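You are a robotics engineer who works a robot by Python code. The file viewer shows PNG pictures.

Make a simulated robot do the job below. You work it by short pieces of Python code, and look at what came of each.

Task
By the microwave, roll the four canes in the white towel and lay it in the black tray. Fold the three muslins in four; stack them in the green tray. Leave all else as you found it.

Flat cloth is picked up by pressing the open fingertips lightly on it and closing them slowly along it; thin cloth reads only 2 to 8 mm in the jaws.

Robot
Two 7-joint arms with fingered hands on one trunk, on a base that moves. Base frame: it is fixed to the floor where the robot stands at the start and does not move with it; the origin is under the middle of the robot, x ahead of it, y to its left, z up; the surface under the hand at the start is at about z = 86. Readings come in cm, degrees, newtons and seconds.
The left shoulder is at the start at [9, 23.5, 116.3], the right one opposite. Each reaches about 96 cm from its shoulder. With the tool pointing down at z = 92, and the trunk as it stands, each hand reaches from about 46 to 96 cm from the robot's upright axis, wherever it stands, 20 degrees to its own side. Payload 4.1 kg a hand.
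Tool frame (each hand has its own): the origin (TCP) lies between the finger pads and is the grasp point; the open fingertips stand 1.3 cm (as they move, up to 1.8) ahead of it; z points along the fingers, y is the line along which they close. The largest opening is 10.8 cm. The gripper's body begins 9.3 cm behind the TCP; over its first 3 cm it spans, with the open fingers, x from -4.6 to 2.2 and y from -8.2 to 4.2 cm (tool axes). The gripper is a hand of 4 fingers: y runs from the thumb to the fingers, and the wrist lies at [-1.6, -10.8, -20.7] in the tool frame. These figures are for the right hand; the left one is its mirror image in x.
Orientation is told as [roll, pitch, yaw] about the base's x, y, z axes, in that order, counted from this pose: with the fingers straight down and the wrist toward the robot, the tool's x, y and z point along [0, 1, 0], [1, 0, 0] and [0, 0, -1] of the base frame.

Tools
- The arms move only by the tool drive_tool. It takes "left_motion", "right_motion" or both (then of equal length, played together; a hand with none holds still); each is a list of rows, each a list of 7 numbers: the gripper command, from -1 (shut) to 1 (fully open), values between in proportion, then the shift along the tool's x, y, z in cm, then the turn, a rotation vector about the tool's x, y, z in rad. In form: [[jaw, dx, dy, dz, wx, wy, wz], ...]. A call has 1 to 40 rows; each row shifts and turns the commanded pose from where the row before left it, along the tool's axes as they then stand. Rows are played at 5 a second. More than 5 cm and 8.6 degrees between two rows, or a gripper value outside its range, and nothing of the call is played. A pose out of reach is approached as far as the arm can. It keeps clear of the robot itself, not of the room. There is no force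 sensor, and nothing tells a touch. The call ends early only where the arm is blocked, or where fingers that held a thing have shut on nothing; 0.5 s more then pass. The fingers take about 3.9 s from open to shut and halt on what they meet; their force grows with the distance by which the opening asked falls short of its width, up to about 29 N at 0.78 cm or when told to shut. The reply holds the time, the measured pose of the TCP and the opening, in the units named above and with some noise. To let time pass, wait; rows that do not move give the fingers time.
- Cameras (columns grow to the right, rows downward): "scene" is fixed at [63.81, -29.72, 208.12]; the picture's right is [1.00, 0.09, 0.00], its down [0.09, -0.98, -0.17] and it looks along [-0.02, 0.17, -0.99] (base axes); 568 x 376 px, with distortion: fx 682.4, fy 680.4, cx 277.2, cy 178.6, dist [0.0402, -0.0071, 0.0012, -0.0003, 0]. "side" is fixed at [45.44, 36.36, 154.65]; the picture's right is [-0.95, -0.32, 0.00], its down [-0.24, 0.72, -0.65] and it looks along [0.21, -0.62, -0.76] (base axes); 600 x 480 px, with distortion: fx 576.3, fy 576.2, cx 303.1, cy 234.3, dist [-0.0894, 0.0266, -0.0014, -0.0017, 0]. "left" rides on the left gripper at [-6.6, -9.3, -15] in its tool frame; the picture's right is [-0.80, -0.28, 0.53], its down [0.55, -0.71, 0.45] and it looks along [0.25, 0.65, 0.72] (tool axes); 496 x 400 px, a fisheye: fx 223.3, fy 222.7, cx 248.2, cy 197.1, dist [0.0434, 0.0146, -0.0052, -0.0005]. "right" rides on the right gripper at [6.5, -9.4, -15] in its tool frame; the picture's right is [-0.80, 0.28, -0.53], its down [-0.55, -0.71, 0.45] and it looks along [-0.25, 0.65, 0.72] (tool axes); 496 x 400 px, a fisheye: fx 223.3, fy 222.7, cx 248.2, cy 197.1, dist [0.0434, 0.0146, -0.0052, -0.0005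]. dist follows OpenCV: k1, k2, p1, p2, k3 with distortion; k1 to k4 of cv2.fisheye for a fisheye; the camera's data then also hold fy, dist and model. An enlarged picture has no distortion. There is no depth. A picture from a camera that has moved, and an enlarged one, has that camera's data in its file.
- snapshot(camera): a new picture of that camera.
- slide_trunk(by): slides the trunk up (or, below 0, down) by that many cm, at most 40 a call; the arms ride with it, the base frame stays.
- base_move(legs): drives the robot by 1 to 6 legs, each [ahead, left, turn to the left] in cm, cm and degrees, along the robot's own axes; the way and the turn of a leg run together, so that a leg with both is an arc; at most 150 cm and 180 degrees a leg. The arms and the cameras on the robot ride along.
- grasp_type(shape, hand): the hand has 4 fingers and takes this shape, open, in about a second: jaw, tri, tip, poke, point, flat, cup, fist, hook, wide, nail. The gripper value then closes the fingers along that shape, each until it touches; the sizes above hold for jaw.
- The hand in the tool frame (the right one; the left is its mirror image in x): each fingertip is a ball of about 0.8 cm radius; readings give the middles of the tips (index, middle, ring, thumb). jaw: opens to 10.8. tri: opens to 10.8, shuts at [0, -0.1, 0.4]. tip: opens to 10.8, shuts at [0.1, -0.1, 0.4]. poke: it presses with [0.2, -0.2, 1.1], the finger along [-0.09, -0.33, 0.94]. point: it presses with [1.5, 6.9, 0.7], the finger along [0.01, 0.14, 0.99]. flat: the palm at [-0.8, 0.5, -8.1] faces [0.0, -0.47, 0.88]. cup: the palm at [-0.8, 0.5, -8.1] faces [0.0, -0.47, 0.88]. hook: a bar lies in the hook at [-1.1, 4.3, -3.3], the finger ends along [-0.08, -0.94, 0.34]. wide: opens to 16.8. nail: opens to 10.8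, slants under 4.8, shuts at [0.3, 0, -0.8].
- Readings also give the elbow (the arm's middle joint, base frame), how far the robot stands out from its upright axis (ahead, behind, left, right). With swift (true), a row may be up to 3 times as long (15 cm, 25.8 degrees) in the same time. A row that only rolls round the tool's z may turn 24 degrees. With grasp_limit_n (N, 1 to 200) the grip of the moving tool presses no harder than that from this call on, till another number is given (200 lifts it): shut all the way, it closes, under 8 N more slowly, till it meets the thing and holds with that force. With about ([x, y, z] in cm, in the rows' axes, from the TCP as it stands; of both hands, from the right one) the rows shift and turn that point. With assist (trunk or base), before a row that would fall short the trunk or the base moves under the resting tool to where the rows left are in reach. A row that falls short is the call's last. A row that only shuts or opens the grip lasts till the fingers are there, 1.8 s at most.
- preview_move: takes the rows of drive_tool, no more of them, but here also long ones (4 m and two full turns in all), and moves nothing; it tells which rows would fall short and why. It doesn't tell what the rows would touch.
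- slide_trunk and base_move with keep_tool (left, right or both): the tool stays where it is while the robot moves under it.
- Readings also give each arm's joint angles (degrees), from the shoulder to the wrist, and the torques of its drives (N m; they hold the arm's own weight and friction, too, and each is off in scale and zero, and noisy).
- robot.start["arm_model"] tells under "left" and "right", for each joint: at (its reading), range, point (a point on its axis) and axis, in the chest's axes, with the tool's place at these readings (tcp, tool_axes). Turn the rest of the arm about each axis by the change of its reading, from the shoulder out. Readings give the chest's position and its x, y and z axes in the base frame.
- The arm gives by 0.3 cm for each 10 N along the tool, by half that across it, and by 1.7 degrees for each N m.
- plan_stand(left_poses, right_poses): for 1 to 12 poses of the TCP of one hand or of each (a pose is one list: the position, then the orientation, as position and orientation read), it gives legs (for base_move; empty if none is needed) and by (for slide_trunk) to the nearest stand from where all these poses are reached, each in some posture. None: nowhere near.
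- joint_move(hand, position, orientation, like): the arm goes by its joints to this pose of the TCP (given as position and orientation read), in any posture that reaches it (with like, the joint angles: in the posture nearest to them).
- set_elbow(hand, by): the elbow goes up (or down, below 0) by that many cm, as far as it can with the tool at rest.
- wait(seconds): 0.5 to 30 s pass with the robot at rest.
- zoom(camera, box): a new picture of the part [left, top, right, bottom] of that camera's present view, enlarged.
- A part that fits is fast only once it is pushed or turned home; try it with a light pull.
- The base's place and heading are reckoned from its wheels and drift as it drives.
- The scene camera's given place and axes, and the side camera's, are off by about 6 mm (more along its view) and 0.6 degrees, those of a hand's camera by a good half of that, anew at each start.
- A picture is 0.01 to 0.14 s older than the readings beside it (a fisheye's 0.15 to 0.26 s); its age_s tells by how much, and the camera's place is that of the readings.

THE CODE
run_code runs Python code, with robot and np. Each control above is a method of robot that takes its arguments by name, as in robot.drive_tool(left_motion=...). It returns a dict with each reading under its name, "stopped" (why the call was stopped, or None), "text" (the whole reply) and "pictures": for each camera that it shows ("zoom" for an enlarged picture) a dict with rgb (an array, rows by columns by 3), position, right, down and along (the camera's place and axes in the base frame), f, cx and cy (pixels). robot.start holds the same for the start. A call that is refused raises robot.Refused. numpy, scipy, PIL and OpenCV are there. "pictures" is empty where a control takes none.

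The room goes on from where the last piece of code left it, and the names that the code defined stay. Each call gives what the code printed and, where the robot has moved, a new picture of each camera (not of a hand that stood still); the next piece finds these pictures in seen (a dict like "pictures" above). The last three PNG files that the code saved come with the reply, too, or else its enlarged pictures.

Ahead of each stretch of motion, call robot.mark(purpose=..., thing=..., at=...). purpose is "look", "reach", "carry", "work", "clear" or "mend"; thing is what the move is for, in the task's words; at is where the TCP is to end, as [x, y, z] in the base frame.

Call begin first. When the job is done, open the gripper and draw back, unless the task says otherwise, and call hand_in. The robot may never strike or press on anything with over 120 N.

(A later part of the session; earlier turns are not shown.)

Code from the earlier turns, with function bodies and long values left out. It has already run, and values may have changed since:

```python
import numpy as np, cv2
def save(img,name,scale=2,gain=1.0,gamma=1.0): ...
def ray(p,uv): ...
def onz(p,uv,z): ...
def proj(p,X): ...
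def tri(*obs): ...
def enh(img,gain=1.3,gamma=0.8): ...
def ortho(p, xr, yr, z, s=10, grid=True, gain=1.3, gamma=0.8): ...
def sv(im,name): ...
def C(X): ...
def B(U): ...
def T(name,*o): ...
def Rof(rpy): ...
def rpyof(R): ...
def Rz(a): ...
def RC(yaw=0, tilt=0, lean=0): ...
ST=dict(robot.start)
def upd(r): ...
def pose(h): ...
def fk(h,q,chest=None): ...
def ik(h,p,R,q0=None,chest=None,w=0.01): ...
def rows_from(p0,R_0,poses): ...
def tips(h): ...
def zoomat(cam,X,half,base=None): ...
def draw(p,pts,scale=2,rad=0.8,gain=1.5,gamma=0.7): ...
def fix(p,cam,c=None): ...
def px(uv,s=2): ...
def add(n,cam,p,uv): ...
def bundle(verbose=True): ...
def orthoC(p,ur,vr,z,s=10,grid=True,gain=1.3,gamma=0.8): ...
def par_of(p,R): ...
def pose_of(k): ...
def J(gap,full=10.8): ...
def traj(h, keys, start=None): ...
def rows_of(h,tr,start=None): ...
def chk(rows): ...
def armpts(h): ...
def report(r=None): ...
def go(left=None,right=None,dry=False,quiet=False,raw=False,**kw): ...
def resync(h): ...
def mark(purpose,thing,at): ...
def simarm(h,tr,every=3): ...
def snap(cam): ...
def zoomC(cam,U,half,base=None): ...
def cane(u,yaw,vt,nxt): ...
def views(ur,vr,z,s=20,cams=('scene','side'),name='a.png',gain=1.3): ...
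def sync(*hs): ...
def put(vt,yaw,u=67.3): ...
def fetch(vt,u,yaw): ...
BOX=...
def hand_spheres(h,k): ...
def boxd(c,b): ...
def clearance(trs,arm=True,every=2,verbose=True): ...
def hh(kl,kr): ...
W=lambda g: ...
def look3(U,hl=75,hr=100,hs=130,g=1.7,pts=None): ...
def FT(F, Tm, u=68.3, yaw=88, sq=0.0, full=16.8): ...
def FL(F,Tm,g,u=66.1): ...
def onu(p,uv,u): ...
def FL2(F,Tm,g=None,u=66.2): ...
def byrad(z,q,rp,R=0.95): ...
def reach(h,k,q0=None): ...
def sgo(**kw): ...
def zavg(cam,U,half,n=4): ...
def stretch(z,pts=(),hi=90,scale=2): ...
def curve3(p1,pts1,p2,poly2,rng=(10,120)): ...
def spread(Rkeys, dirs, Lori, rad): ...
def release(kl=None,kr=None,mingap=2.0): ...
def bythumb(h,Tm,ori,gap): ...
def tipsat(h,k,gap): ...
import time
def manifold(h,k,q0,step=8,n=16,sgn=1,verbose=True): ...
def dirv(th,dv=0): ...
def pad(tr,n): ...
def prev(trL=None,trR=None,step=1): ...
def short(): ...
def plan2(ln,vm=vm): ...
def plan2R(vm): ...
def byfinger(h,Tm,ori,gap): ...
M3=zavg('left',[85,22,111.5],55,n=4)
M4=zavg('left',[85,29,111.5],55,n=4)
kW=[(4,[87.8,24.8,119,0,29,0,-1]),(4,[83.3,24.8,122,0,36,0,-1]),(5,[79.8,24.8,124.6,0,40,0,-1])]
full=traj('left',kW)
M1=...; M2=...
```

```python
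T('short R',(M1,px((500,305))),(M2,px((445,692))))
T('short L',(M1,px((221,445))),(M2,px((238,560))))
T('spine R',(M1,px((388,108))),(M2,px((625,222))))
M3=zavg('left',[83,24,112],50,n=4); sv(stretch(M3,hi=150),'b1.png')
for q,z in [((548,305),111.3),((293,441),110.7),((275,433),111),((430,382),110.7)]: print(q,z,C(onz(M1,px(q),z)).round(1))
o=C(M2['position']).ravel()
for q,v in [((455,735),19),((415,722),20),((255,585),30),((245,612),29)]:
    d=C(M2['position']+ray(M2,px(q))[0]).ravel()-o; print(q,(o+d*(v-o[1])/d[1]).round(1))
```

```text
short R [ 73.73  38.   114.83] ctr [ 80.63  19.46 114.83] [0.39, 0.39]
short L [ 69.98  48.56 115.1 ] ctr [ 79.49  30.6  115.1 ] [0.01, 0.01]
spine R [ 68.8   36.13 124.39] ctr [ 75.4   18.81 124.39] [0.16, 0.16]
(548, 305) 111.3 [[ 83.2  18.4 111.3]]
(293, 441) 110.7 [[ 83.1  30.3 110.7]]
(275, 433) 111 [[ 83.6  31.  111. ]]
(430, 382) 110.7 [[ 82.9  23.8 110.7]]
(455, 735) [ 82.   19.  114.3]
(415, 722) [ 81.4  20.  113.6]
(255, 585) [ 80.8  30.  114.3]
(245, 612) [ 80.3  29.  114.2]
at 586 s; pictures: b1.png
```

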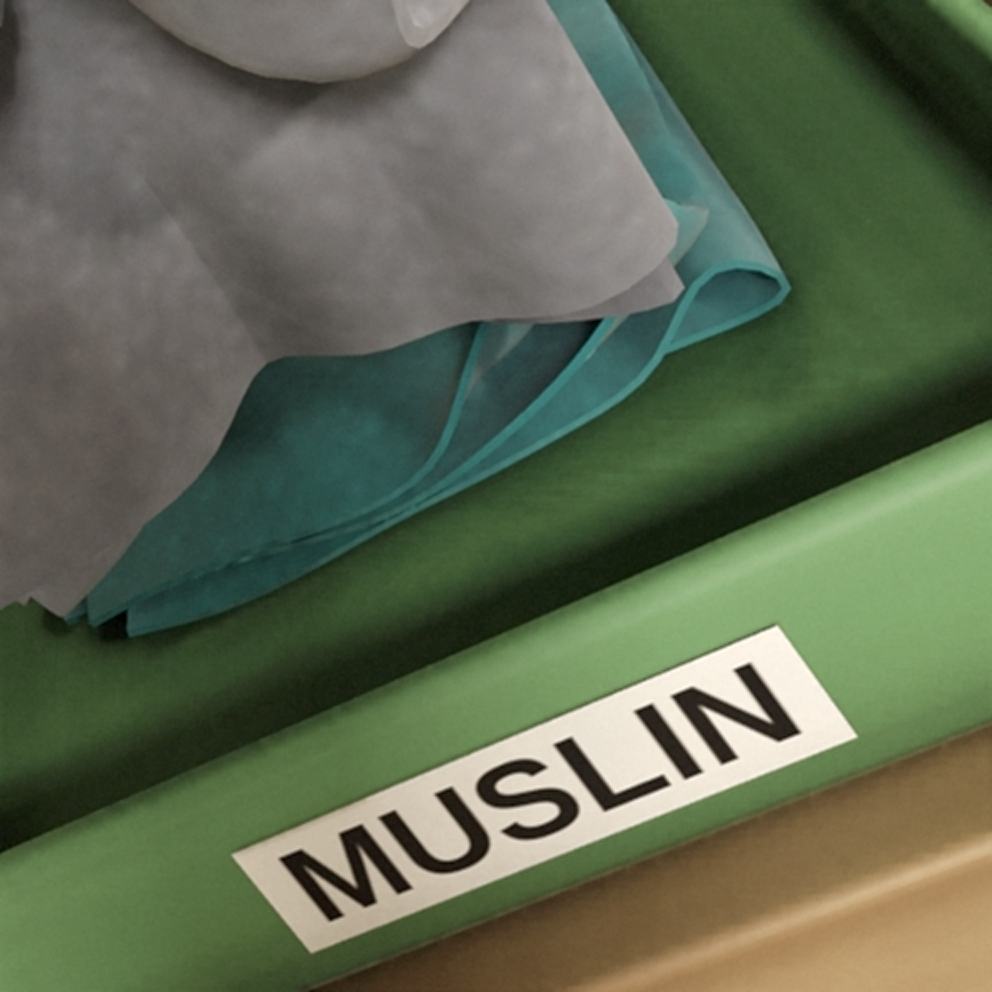

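```python
print(C(M3['position']))
for q in [(709,212),(790,290),(740,264),(600,320),(480,325),(665,195)]:
    print(q,[C(onz(M3,px(q),z)).round(1).tolist()[0] for z in (111.5,112.5,113.5,114.5)])
M4=zavg('left',[84,20,112.5],22,n=6); sv(stretch(M4,hi=150),'b1.png')
M5=zavg('right',[83,20,114],12,n=6); sv(stretch(M5,hi=110),'b2.png')
```

```text
[ 62.21  18.15 130.02]
(709, 212) [[84.9, 18.8, 111.5], [83.7, 18.7, 112.5], [82.5, 18.7, 113.5], [81.2, 18.7, 114.5]]
(790, 290) [[82.8, 18.4, 111.5], [81.7, 18.4, 112.5], [80.6, 18.4, 113.5], [79.5, 18.4, 114.5]]
(740, 264) [[83.7, 18.8, 111.5], [82.5, 18.8, 112.5], [81.4, 18.7, 113.5], [80.2, 18.7, 114.5]]
(600, 320) [[83.9, 21.0, 111.5], [82.7, 20.9, 112.5], [81.6, 20.7, 113.5], [80.4, 20.6, 114.5]]
(480, 325) [[84.9, 22.8, 111.5], [83.7, 22.6, 112.5], [82.5, 22.3, 113.5], [81.2, 22.0, 114.5]]
(665, 195) [[85.7, 19.2, 111.5], [84.4, 19.2, 112.5], [83.2, 19.1, 113.5], [81.9, 19.0, 114.5]]
at 586 s; pictures: b1.png, b2.png
```

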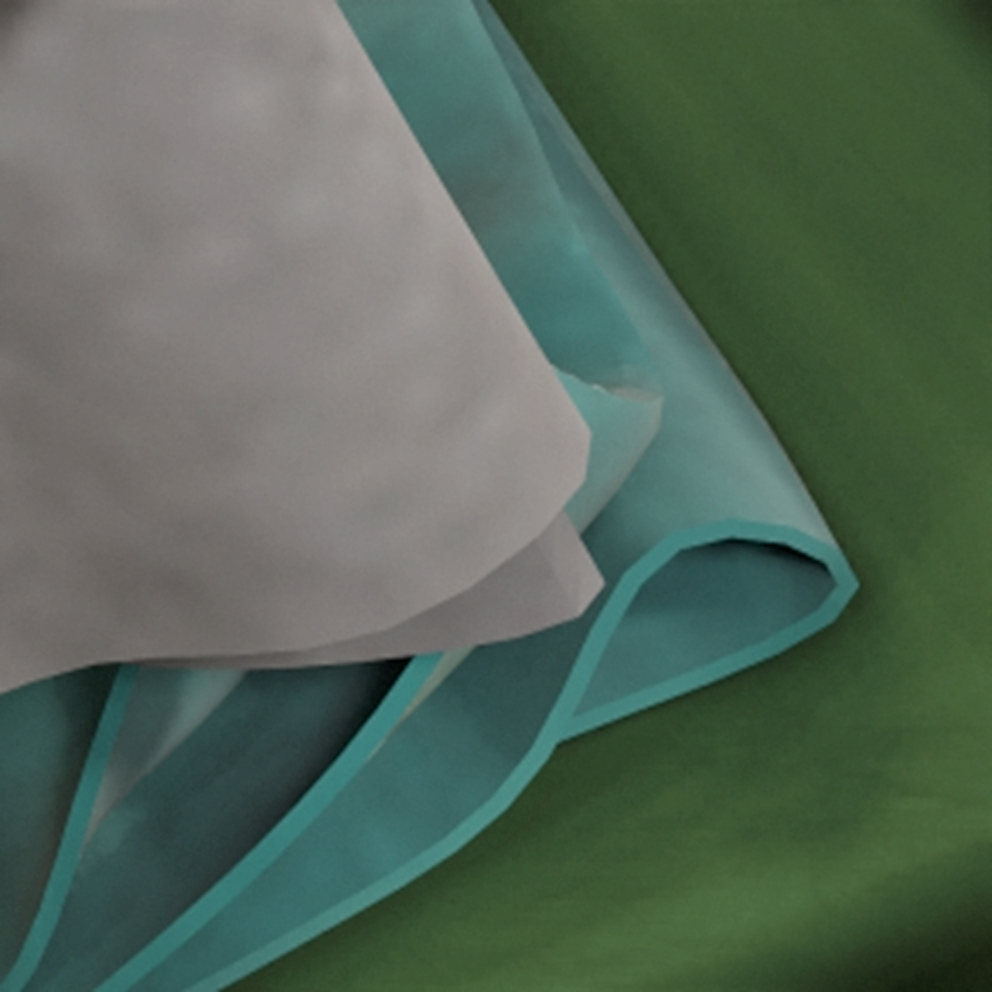

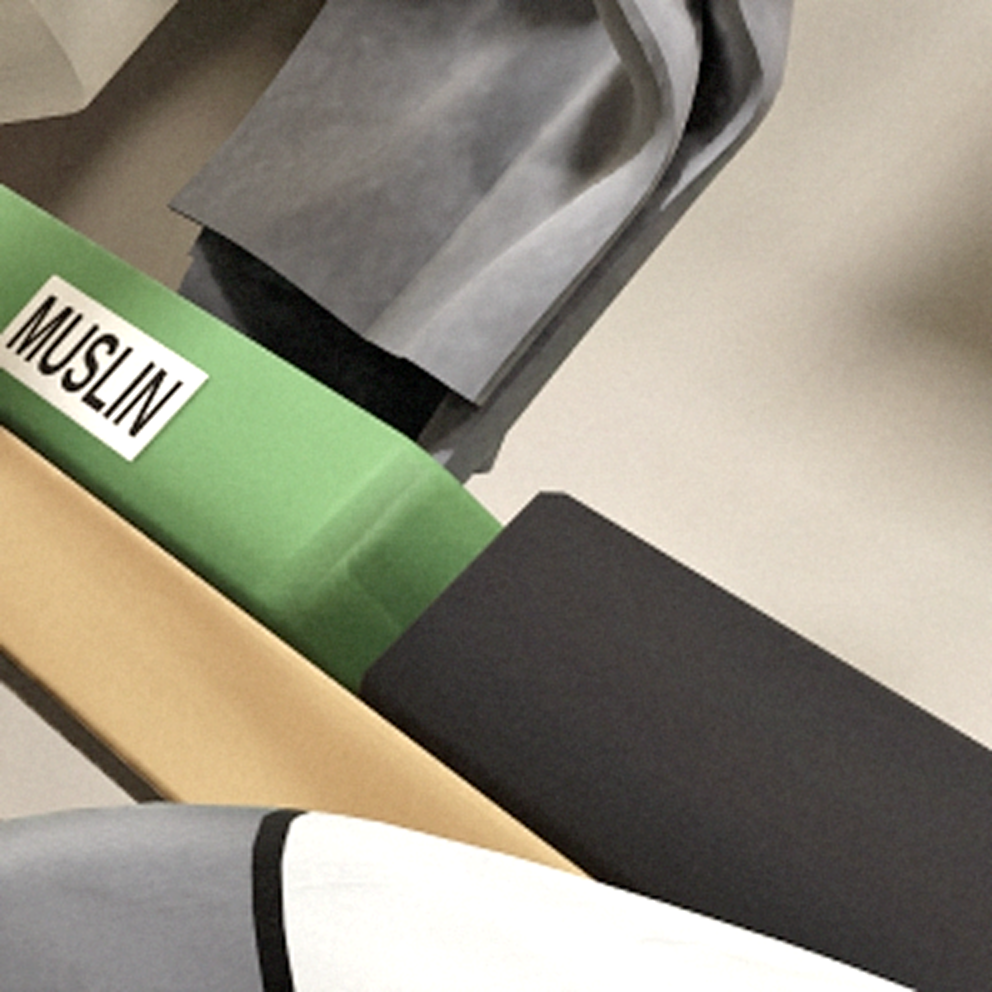

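```python
kW=[(3,[81.9,24.8,124.0,0,40,0,-1]),(3,[83.6,24.8,121.9,0,38,0,-1]),(3,[86.8,24.8,119.9,0,32,0,-1]),(3,[89.6,24.8,117.5,0,26,0,-1]),(4,[91.6,24.8,115.0,0,18,0,-1])]
full=traj('left',kW); print(chk(rows_of('left',full))); clearance({'left':full},every=1)
kO=[(4,bythumb('left',[91.6,24.8,114.3],(0,34,0),3.5)),(3,bythumb('left',[92.8,24.8,114.0],(0,42,0),5)),(3,bythumb('left',[94.5,24.8,113.7],(0,44,0),5))]
f2=traj('left',kW+kO); clearance({'left':f2},every=1)
if prev(f2,None):
    mark('carry','grey muslin',kW[-1][1])
    sgo(left=kW,grasp_limit_n=12); short()
    time.sleep(2)
    M1=zavg('left',[87,24.5,112],110,n=2)
    sv(stretch(M1,hi=170),'b1.png')
```

```text
(np.float64(1.33), np.float64(2.62))
close: {('left', 'cab'): (2.3, 15, 9)} hands (48.7, 15, (np.int64(12), np.int64(4)))
close: {('left', 'gtray'): (3.4, 25, 11), ('left', 'cab'): (2.3, 15, 9)} hands (48.5, 25, (np.int64(12), np.int64(4)))
['every row is in reach']
t 590.7 wall 48.4 stopped None
left [ 9.160e+01  2.480e+01  1.148e+02  1.000e-01  1.780e+01 -1.000e-01] err [-0.03  0.01 -0.17  0.1  -0.2  -0.1 ] gap 0.0 elbow [ 43.  23. 118.] q [81.4, 33.6, 0.6, 33.3, 14.7, -63.7, 6.8]
right [ 51.  -32.   97.1  79.8  21.6  -0.2] err [-0.   -0.03  0.07 -0.2  -0.4  -0.2 ] gap 4.3 elbow [ 16. -54. 104.] q [52.2, 47.0, -24.5, 87.8, 113.1, -81.0, -52.0]
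[]
at 591 s; pictures: scene, left, side, b1.png
```

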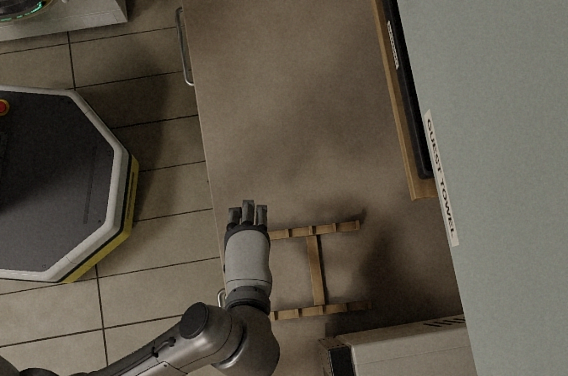

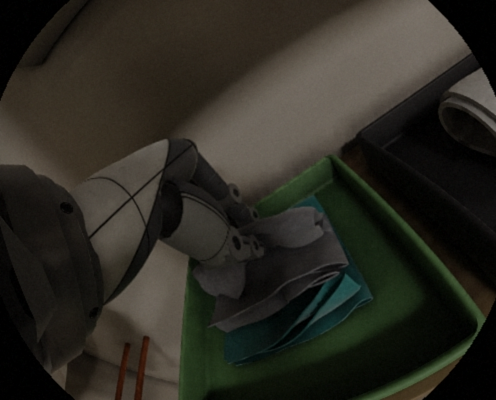

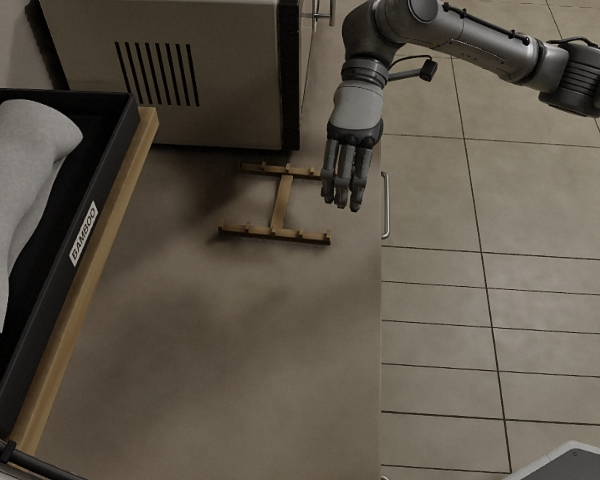

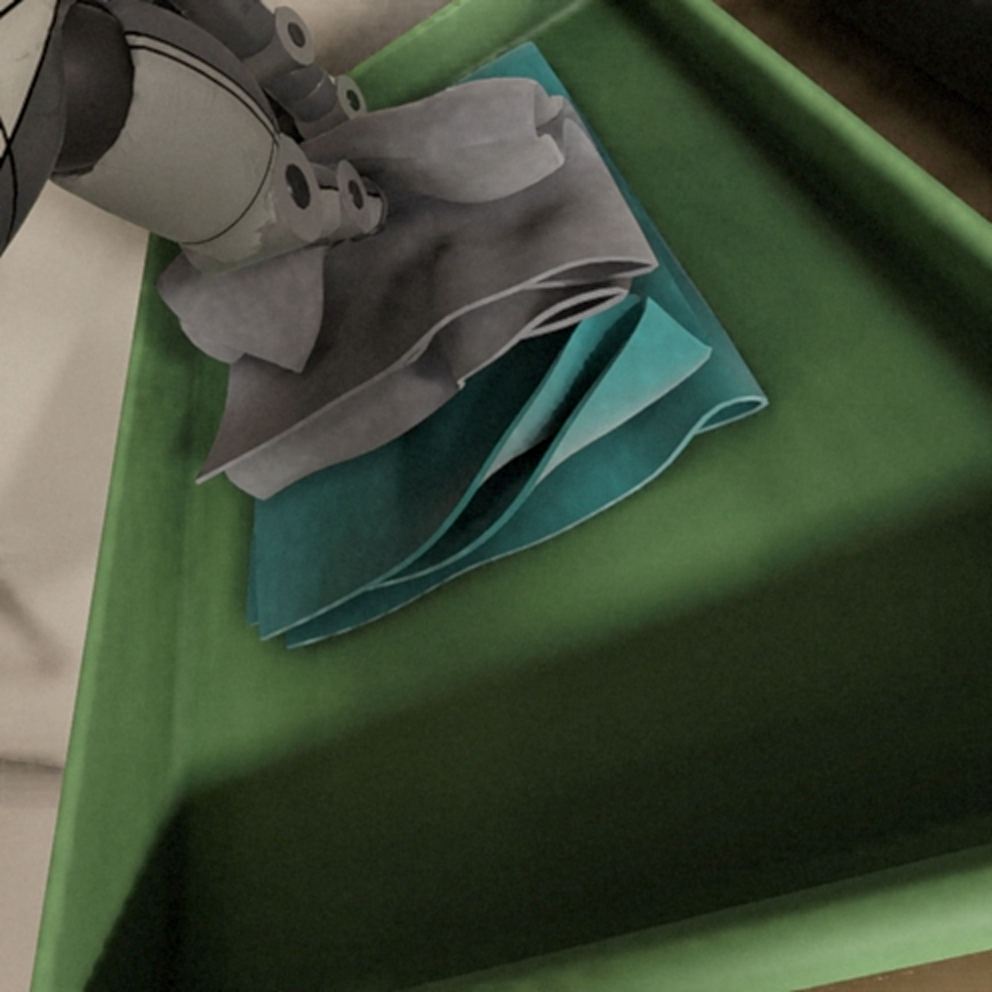

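```python
kW=[(4,[89.3,24.8,119.8,0,33,0,-1]),(4,[88.3,24.8,123.6,0,48,0,-1]),(4,[91.0,24.8,124.4,0,58,0,-1])]
full=traj('left',kW); print(chk(rows_of('left',full))); clearance({'left':full},every=1)
if prev(full,None):
    mark('mend','grey muslin',kW[-1][1])
    sgo(left=kW,grasp_limit_n=12); short()
    time.sleep(2.5)
    M1=zavg('left',[90,24.5,116],110,n=2); M2=zavg('right',[92,24,119],30,n=3)
    sv(stretch(M1,hi=170),'b1.png'); sv(stretch(M2,hi=120),'b2.png')
```

```text
(np.float64(1.76), np.float64(4.92))
close: {('left', 'cab'): (2.1, 1, 9)} hands (48.9, 0, (np.int64(12), np.int64(4)))
['every row is in reach']
t 594.4 wall 33.2 stopped None
left [ 91.   24.8 124.2  -0.5  57.6   0.5] err [-0.02 -0.   -0.2  -0.5  -0.4   0.5 ] gap 0.0 elbow [ 41.  25. 105.] q [61.9, 29.6, 8.3, 67.5, 0.6, -39.4, 14.5]
right [ 51.  -32.   97.1  79.8  21.6  -0.2] err [-0.   -0.03  0.07 -0.2  -0.4  -0.2 ] gap 4.3 elbow [ 16. -54. 104.] q [52.2, 47.0, -24.5, 87.8, 113.1, -81.1, -52.0]
[]
at 595 s; pictures: scene, left, side, b1.png, b2.png
```

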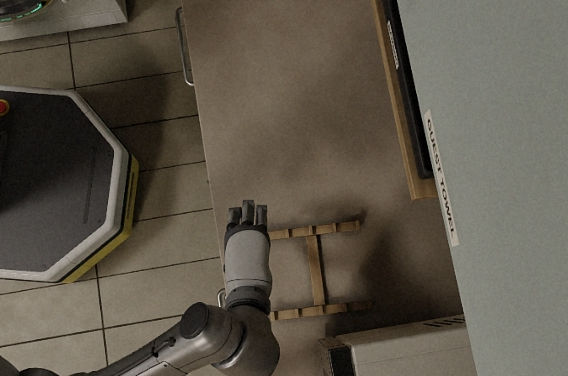

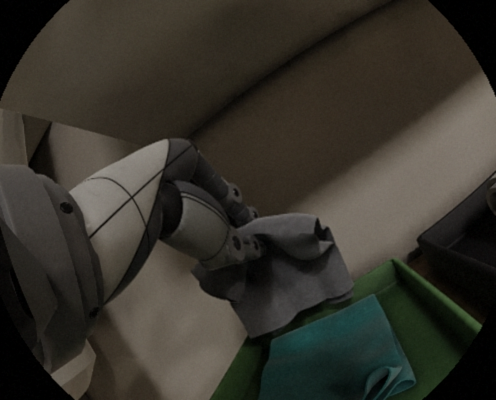

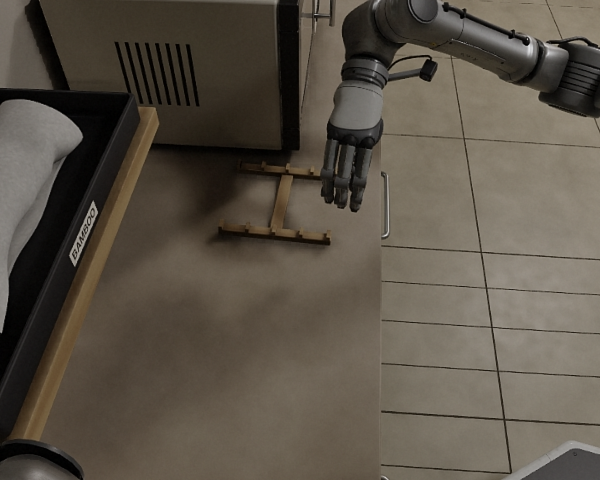

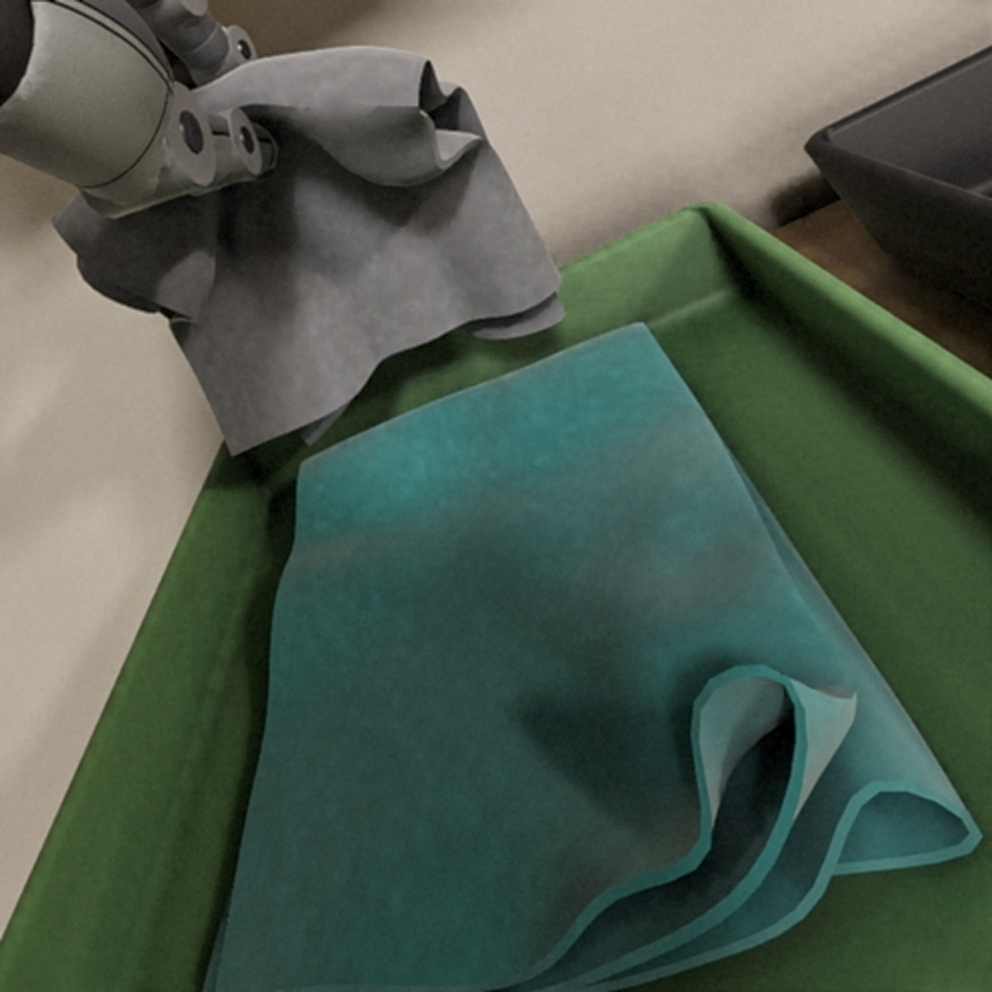

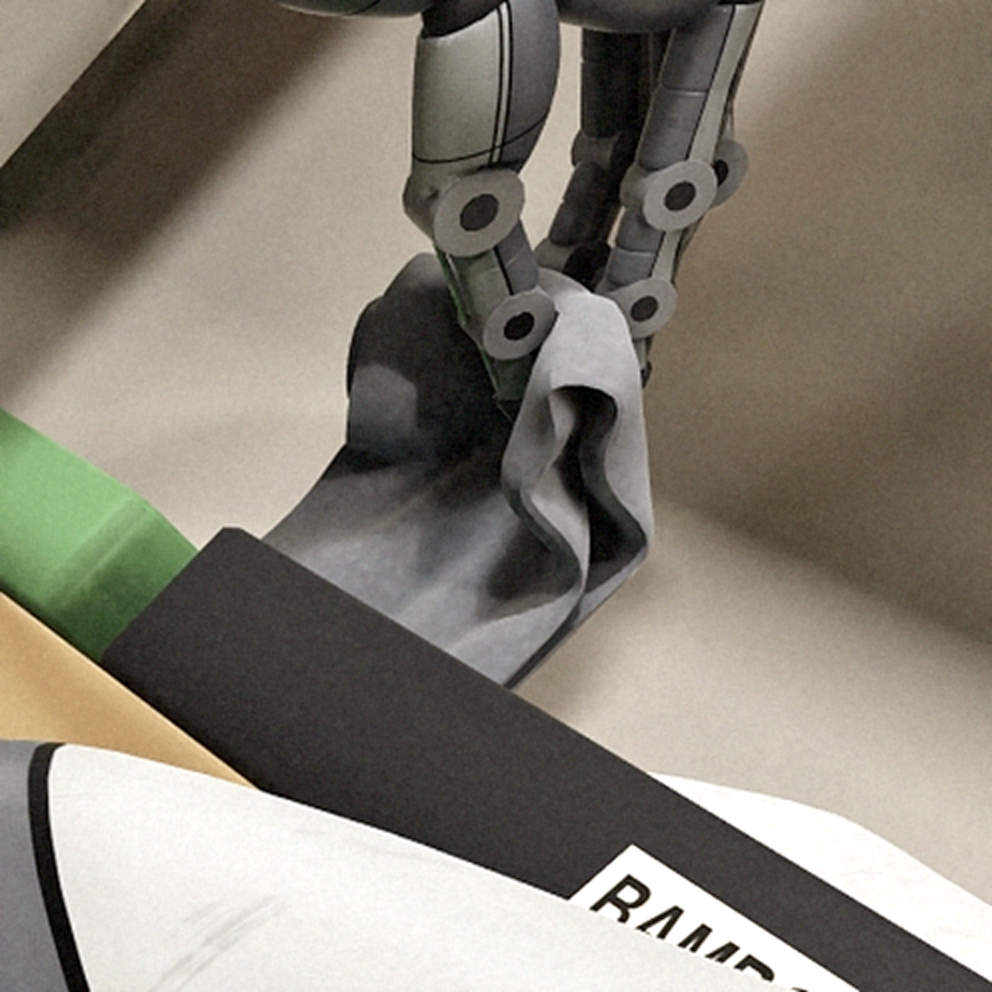

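```python
def onv(p,q,v):
    o=C(p['position']).ravel(); d=C(p['position']+ray(p,px(q))[0]).ravel()-o; return (o+d*(v-o[1])/d[1]).round(1)
print(C(M1['position']))
for v in(29.5,30.5,31): print('shortL',onv(M1,(233,455),v))
for v in(28.5,29.5,30.5): print('longL',onv(M1,(310,445),v))
T('kink',(M1,px((484,139))),(M2,px((583,585))))
T('spineR',(M1,px((430,62))),(M2,px((585,388))))
for q in[(555,290),(562,315)]: print(q,[C(onz(M1,px(q),z)).round(1).tolist()[0] for z in (113,114,115,116)])
print(onv(M2,(515,685),19.3),onv(M2,(648,550),19.3),onv(M2,(265,540),30.5))
for q,z in [((643,323),112),((303,462),112),((705,205),113.2),((980,835),111.3),((760,668),113.5)]: print(q,z,C(onz(M1,px(q),z)).round(1))
```

```text
[ 72.49  18.22 124.08]
shortL [ 89.4  29.5 116.3]
shortL [ 90.9  30.5 115.6]
shortL [ 91.7  31.  115.2]
longL [ 92.1  28.5 114.3]
longL [ 94.   29.5 113.3]
longL [ 95.9  30.5 112.4]
kink [ 85.11  40.3  119.68] ctr [ 92.23  19.   119.68] [0.07, 0.07]
spineR [ 80.69  39.1  122.61] ctr [ 87.65  18.88 122.61] [0.17, 0.17]
(555, 290) [[97.4, 20.1, 113.0], [95.2, 19.9, 114.0], [92.9, 19.8, 115.0], [90.7, 19.6, 116.0]]
(562, 315) [[95.7, 20.2, 113.0], [93.6, 20.0, 114.0], [91.5, 19.9, 115.0], [89.4, 19.7, 116.0]]
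[ 94.2  19.3 116.6] [ 93.3  19.3 120.8] [ 91.6  30.5 116.5]
(643, 323) 112 [[ 95.3  18.2 112. ]]
(303, 462) 112 [[ 96.   31.2 112. ]]
(705, 205) 113.2 [[ 97.8  14.4 113.2]]
(980, 835) 111.3 [[ 83.2  18.4 111.3]]
(760, 668) 113.5 [[ 83.5  19.6 113.5]]
at 595 s; pictures: none, as the robot has not moved
```

```python
kW=[(5,[98.1,24.8,124.0,0,58,0,-1]),(3,[98.0,24.8,121.2,0,56,0,-1]),(4,[93.2,24.8,119.2,0,53,0,-1]),(4,[88.6,24.8,116.8,0,49,0,-1]),(4,[85.6,24.8,115.0,0,46,0,-1])]
full=traj('left',kW); print(chk(rows_of('left',full))); clearance({'left':full},every=1)
if prev(full,None):
    mark('carry','grey muslin',kW[-1][1])
    sgo(left=kW,grasp_limit_n=12); short()
    time.sleep(2)
    M1=zavg('left',[87,24.5,113],110,n=2)
    sv(stretch(M1,hi=170),'b1.png')
```

```text
(np.float64(2.1), np.float64(1.05))
close: {('left', 'gtray'): (2.1, 19, 11)} hands (47.6, 6, (np.int64(12), np.int64(4)))
['every row is in reach']
t 599.9 wall 38.4 stopped None
left [8.550e+01 2.480e+01 1.148e+02 2.000e-01 4.590e+01 1.000e-01] err [-0.12 -0.01 -0.18  0.2  -0.1   0.1 ] gap 0.0 elbow [38. 26. 98.] q [51.6, 27.4, 8.9, 82.9, 2.4, -55.8, 14.5]
right [ 51.  -32.   97.1  79.8  21.6  -0.2] err [-0.   -0.03  0.06 -0.2  -0.4  -0.2 ] gap 4.3 elbow [ 16. -54. 104.] q [52.2, 47.0, -24.6, 87.7, 113.1, -81.1, -52.0]
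[]
at 600 s; pictures: scene, left, side, b1.png
```

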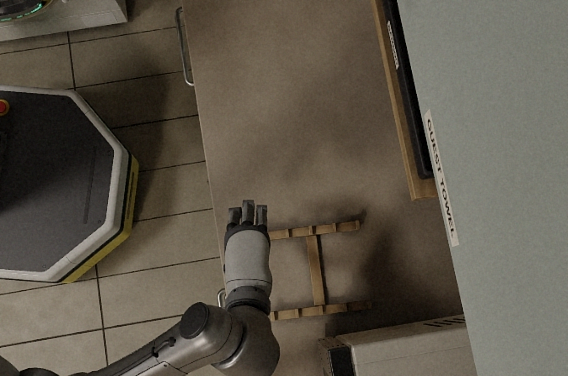

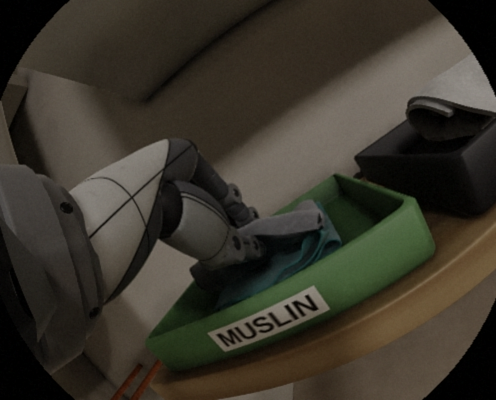

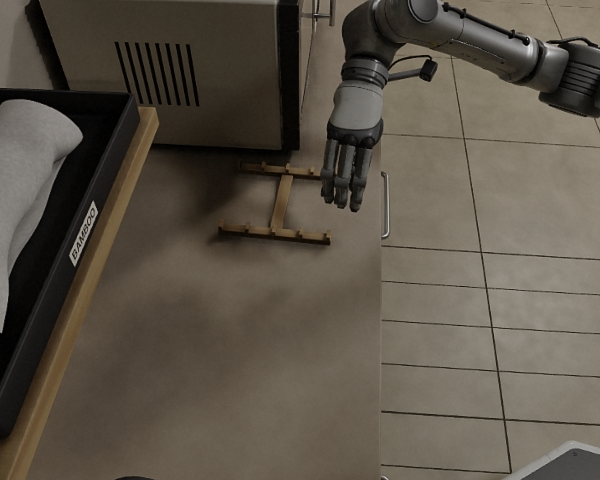

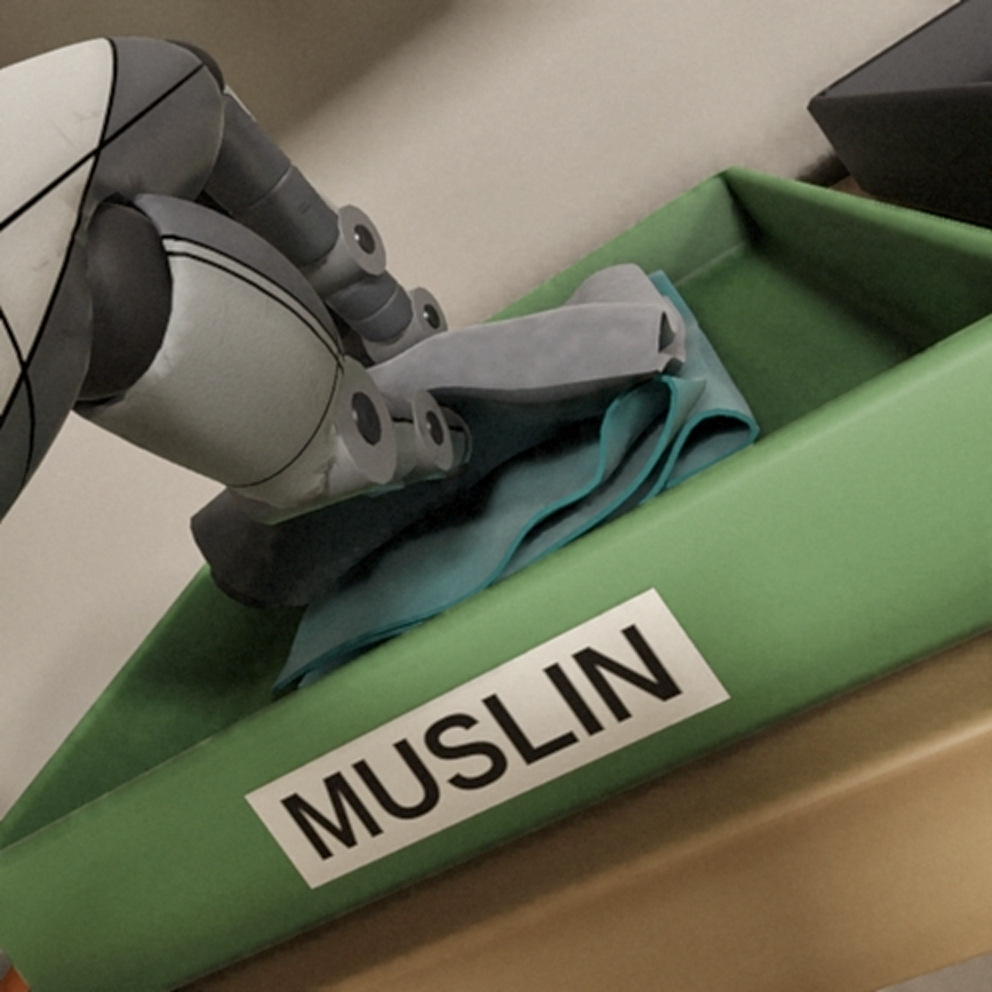

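```python
mark('clear','grey muslin',[80,24.8,121])
sgo(left=[(2,[85.2,24.8,114.6,0,46,0,-1])],grasp_limit_n=12,quiet=True)
release(kl=[(3,bythumb('left',[84.6,24.8,113.8],(0,45,0),2.0)),(2,bythumb('left',[83.9,24.8,113.8],(0,43,0),3.0))],mingap=1.5)
if ST['left_finger_gap']>1.5:
    kW=[(3,bythumb('left',[81.4,24.8,114.3],(0,40,0),3.4)),(2,bythumb('left',[79.8,24.8,115.8],(0,38,0),3.6)),(4,[79,24.8,121,0,32,0,J(3.6)])]
    clearance({'left':traj('left',kW)},every=1)
    sgo(left=kW); short()
time.sleep(2)
M1=zavg('left',[88,24.5,112],75,n=3)
sv(stretch(M1,hi=170),'b1.png')
```

```text
{'left': 2.62}
close: {('left', 'gtray'): (3.5, 0, 11)} hands (51.0, 2, (np.int64(10), np.int64(0)))
t 604.4 wall 15.3 stopped None
left [ 78.9  24.8 120.9   0.2  32.    0.2] err [-0.14 -0.01 -0.12  0.2  -0.    0.2 ] gap 3.67 elbow [ 41.  27. 104.] q [59.6, 31.8, 8.8, 90.2, 9.0, -85.2, 13.0]
right [ 51.  -32.   97.1  79.8  21.6  -0.2] err [-0.02 -0.04  0.07 -0.2  -0.4  -0.2 ] gap 4.3 elbow [ 16. -54. 104.] q [52.2, 47.0, -24.6, 87.7, 113.1, -81.1, -52.0]
[]
at 604 s; pictures: scene, left, side, b1.png
```

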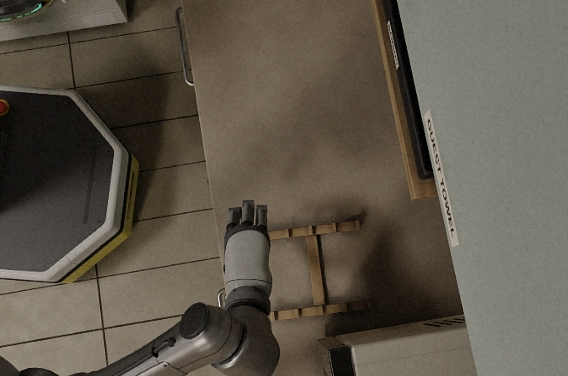

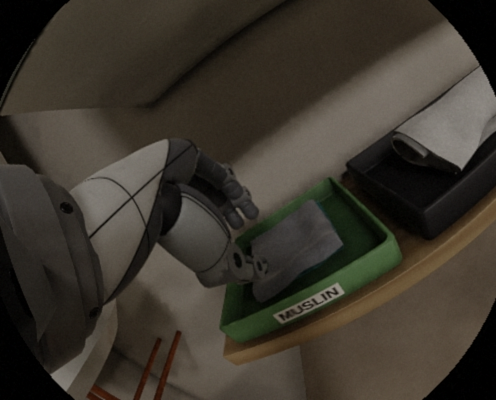

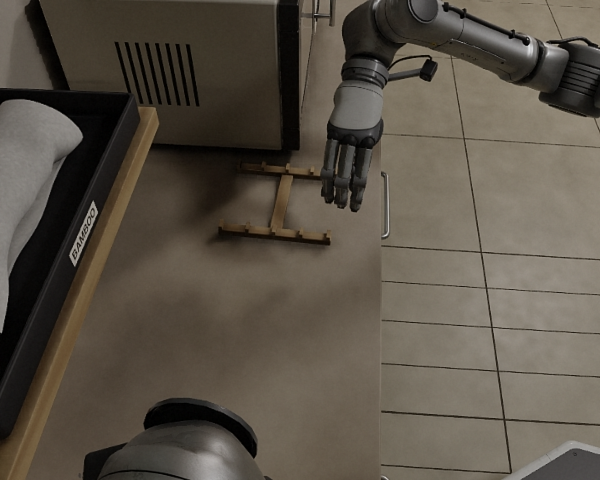

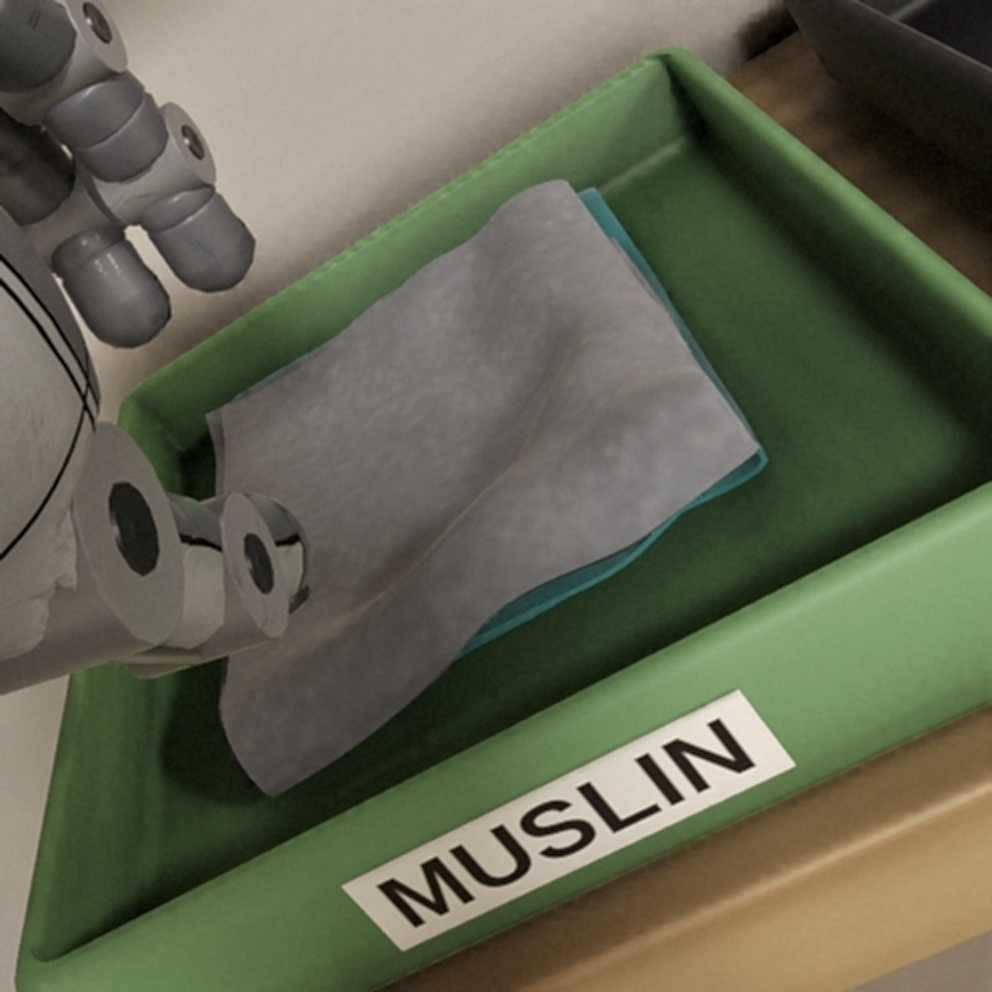

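```python
pl=snap('left'); ps=snap('scene'); pd=snap('side'); pr=snap('right')
def up(p,s=2): return cv2.resize(p['rgb'],None,fx=s,fy=s,interpolation=cv2.INTER_CUBIC)
sv(up(pl),'a.png'); sv(up(ps),'b.png'); sv(up(pr),'c.png')
for n,p in (('left',pl),('scene',ps),('side',pd),('right',pr)):
    print(n,proj(p,B([56,30,88])))
print(ST['left_joint angles'],ST['right_joint angles'])
print(BOX)
```

```text
left [[368.02356424 516.865141  ]]
scene [[225.03863403 -90.6784406 ]]
side [[259.68706916 774.6728683 ]]
right [[230.13667977 127.62831558]]
[59.6, 31.8, 8.8, 90.2, 9.0, -85.2, 13.0] [52.2, 47.0, -24.6, 87.7, 113.1, -81.1, -52.0]
{'shelf': ([77.1, -32.5, 107.4], [104, 38, 109.9]), 'btray': ([77.8, -30.5, 109.9], [98.5, 11, 113.9]), 'gtray': ([77.7, 14.2, 109.9], [98, 35.3, 113.4]), 'mw': ([61, -100, 86], [100, -50.8, 115.2]), 'cab': ([72, -100, 139.8], [104, 60, 220]), 'wall': ([103, -200, 0], [120, 200, 250]), 'counter': ([46, -200, 80], [104, 36.6, 85.9]), 'orange': ([49, 24, 86], [64, 37, 91])}
at 604 s; pictures: a.png, b.png, c.png
```

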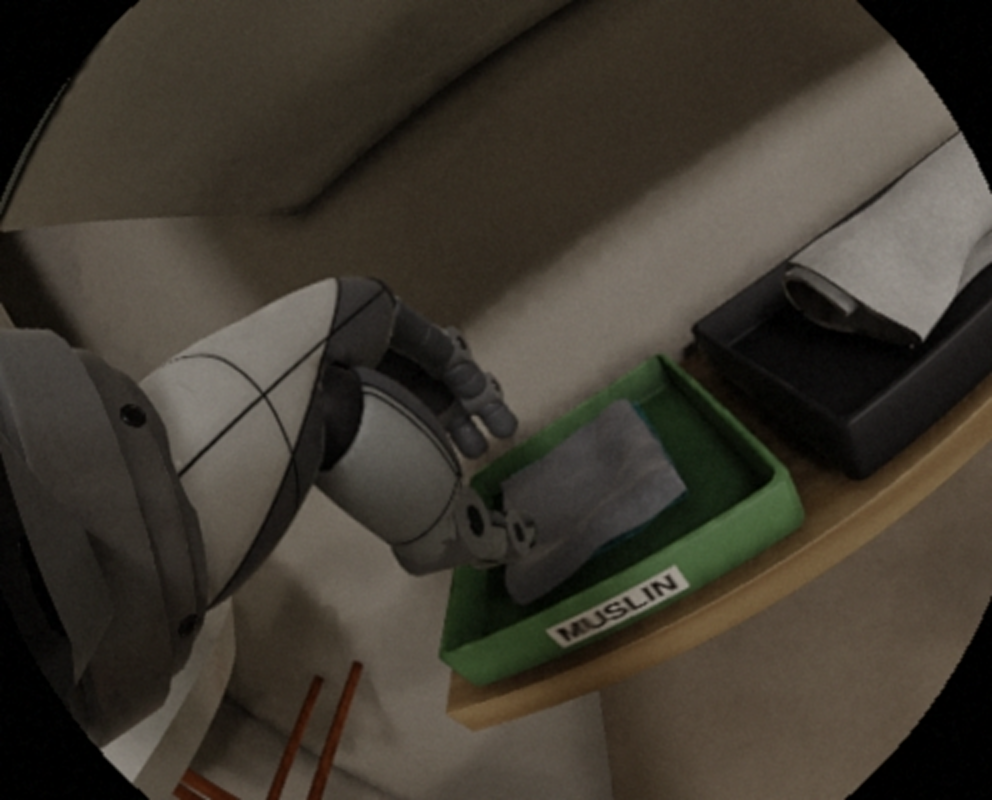

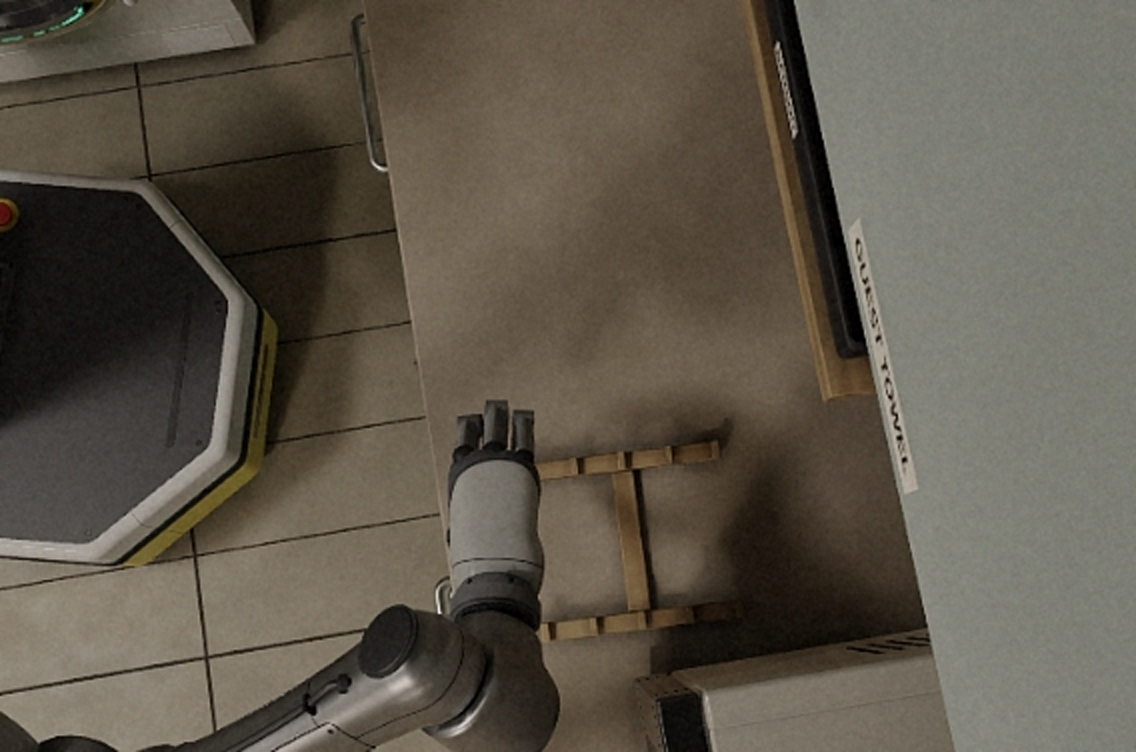

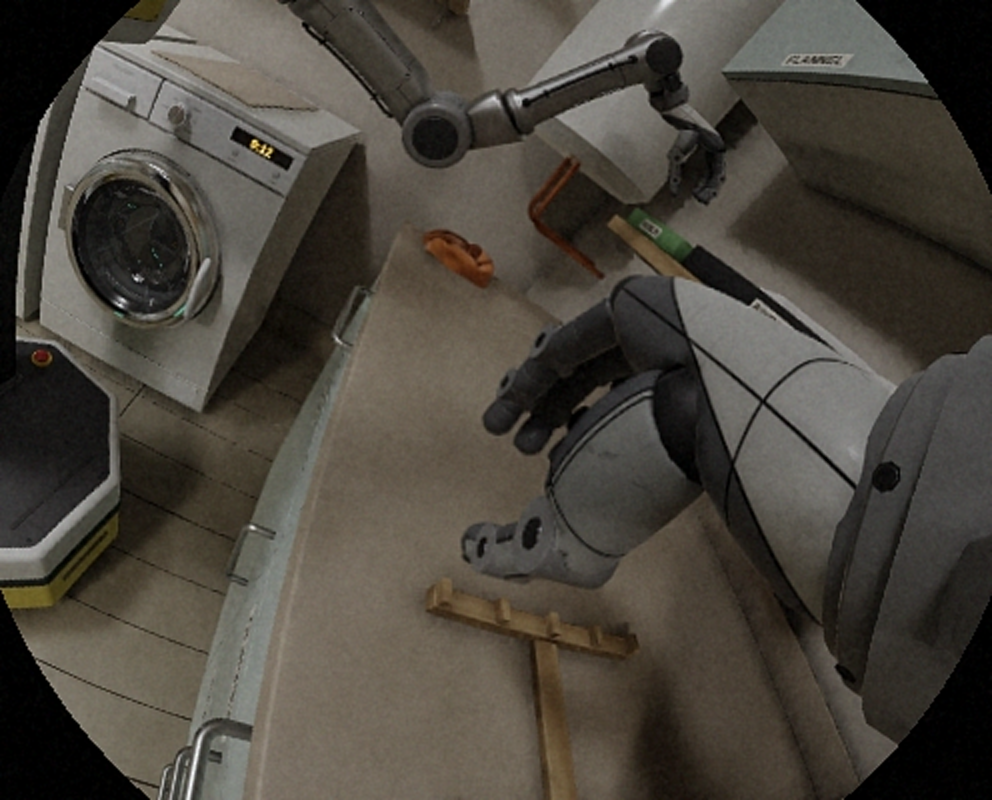

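```python
zr=zavg('right',[56,30,88],28,6); sv(stretch(zr,hi=170),'a.png')
kl=[(4,[70,26,119,0,24,0,J(5)]),(5,[58,29,110,0,12,0,J(7)]),(3,[55,30,101,0,4,0,J(8)])]
tr=traj('left',kl); print(chk(rows_of('left',tr))); prev(tr); clearance({'left':tr})
```

```text
(np.float64(4.01), np.float64(3.29))
['every row is in reach']
close: {} hands (52.5, 0, (np.int64(12), np.int64(4)))
at 604 s; pictures: scene, side, a.png
```

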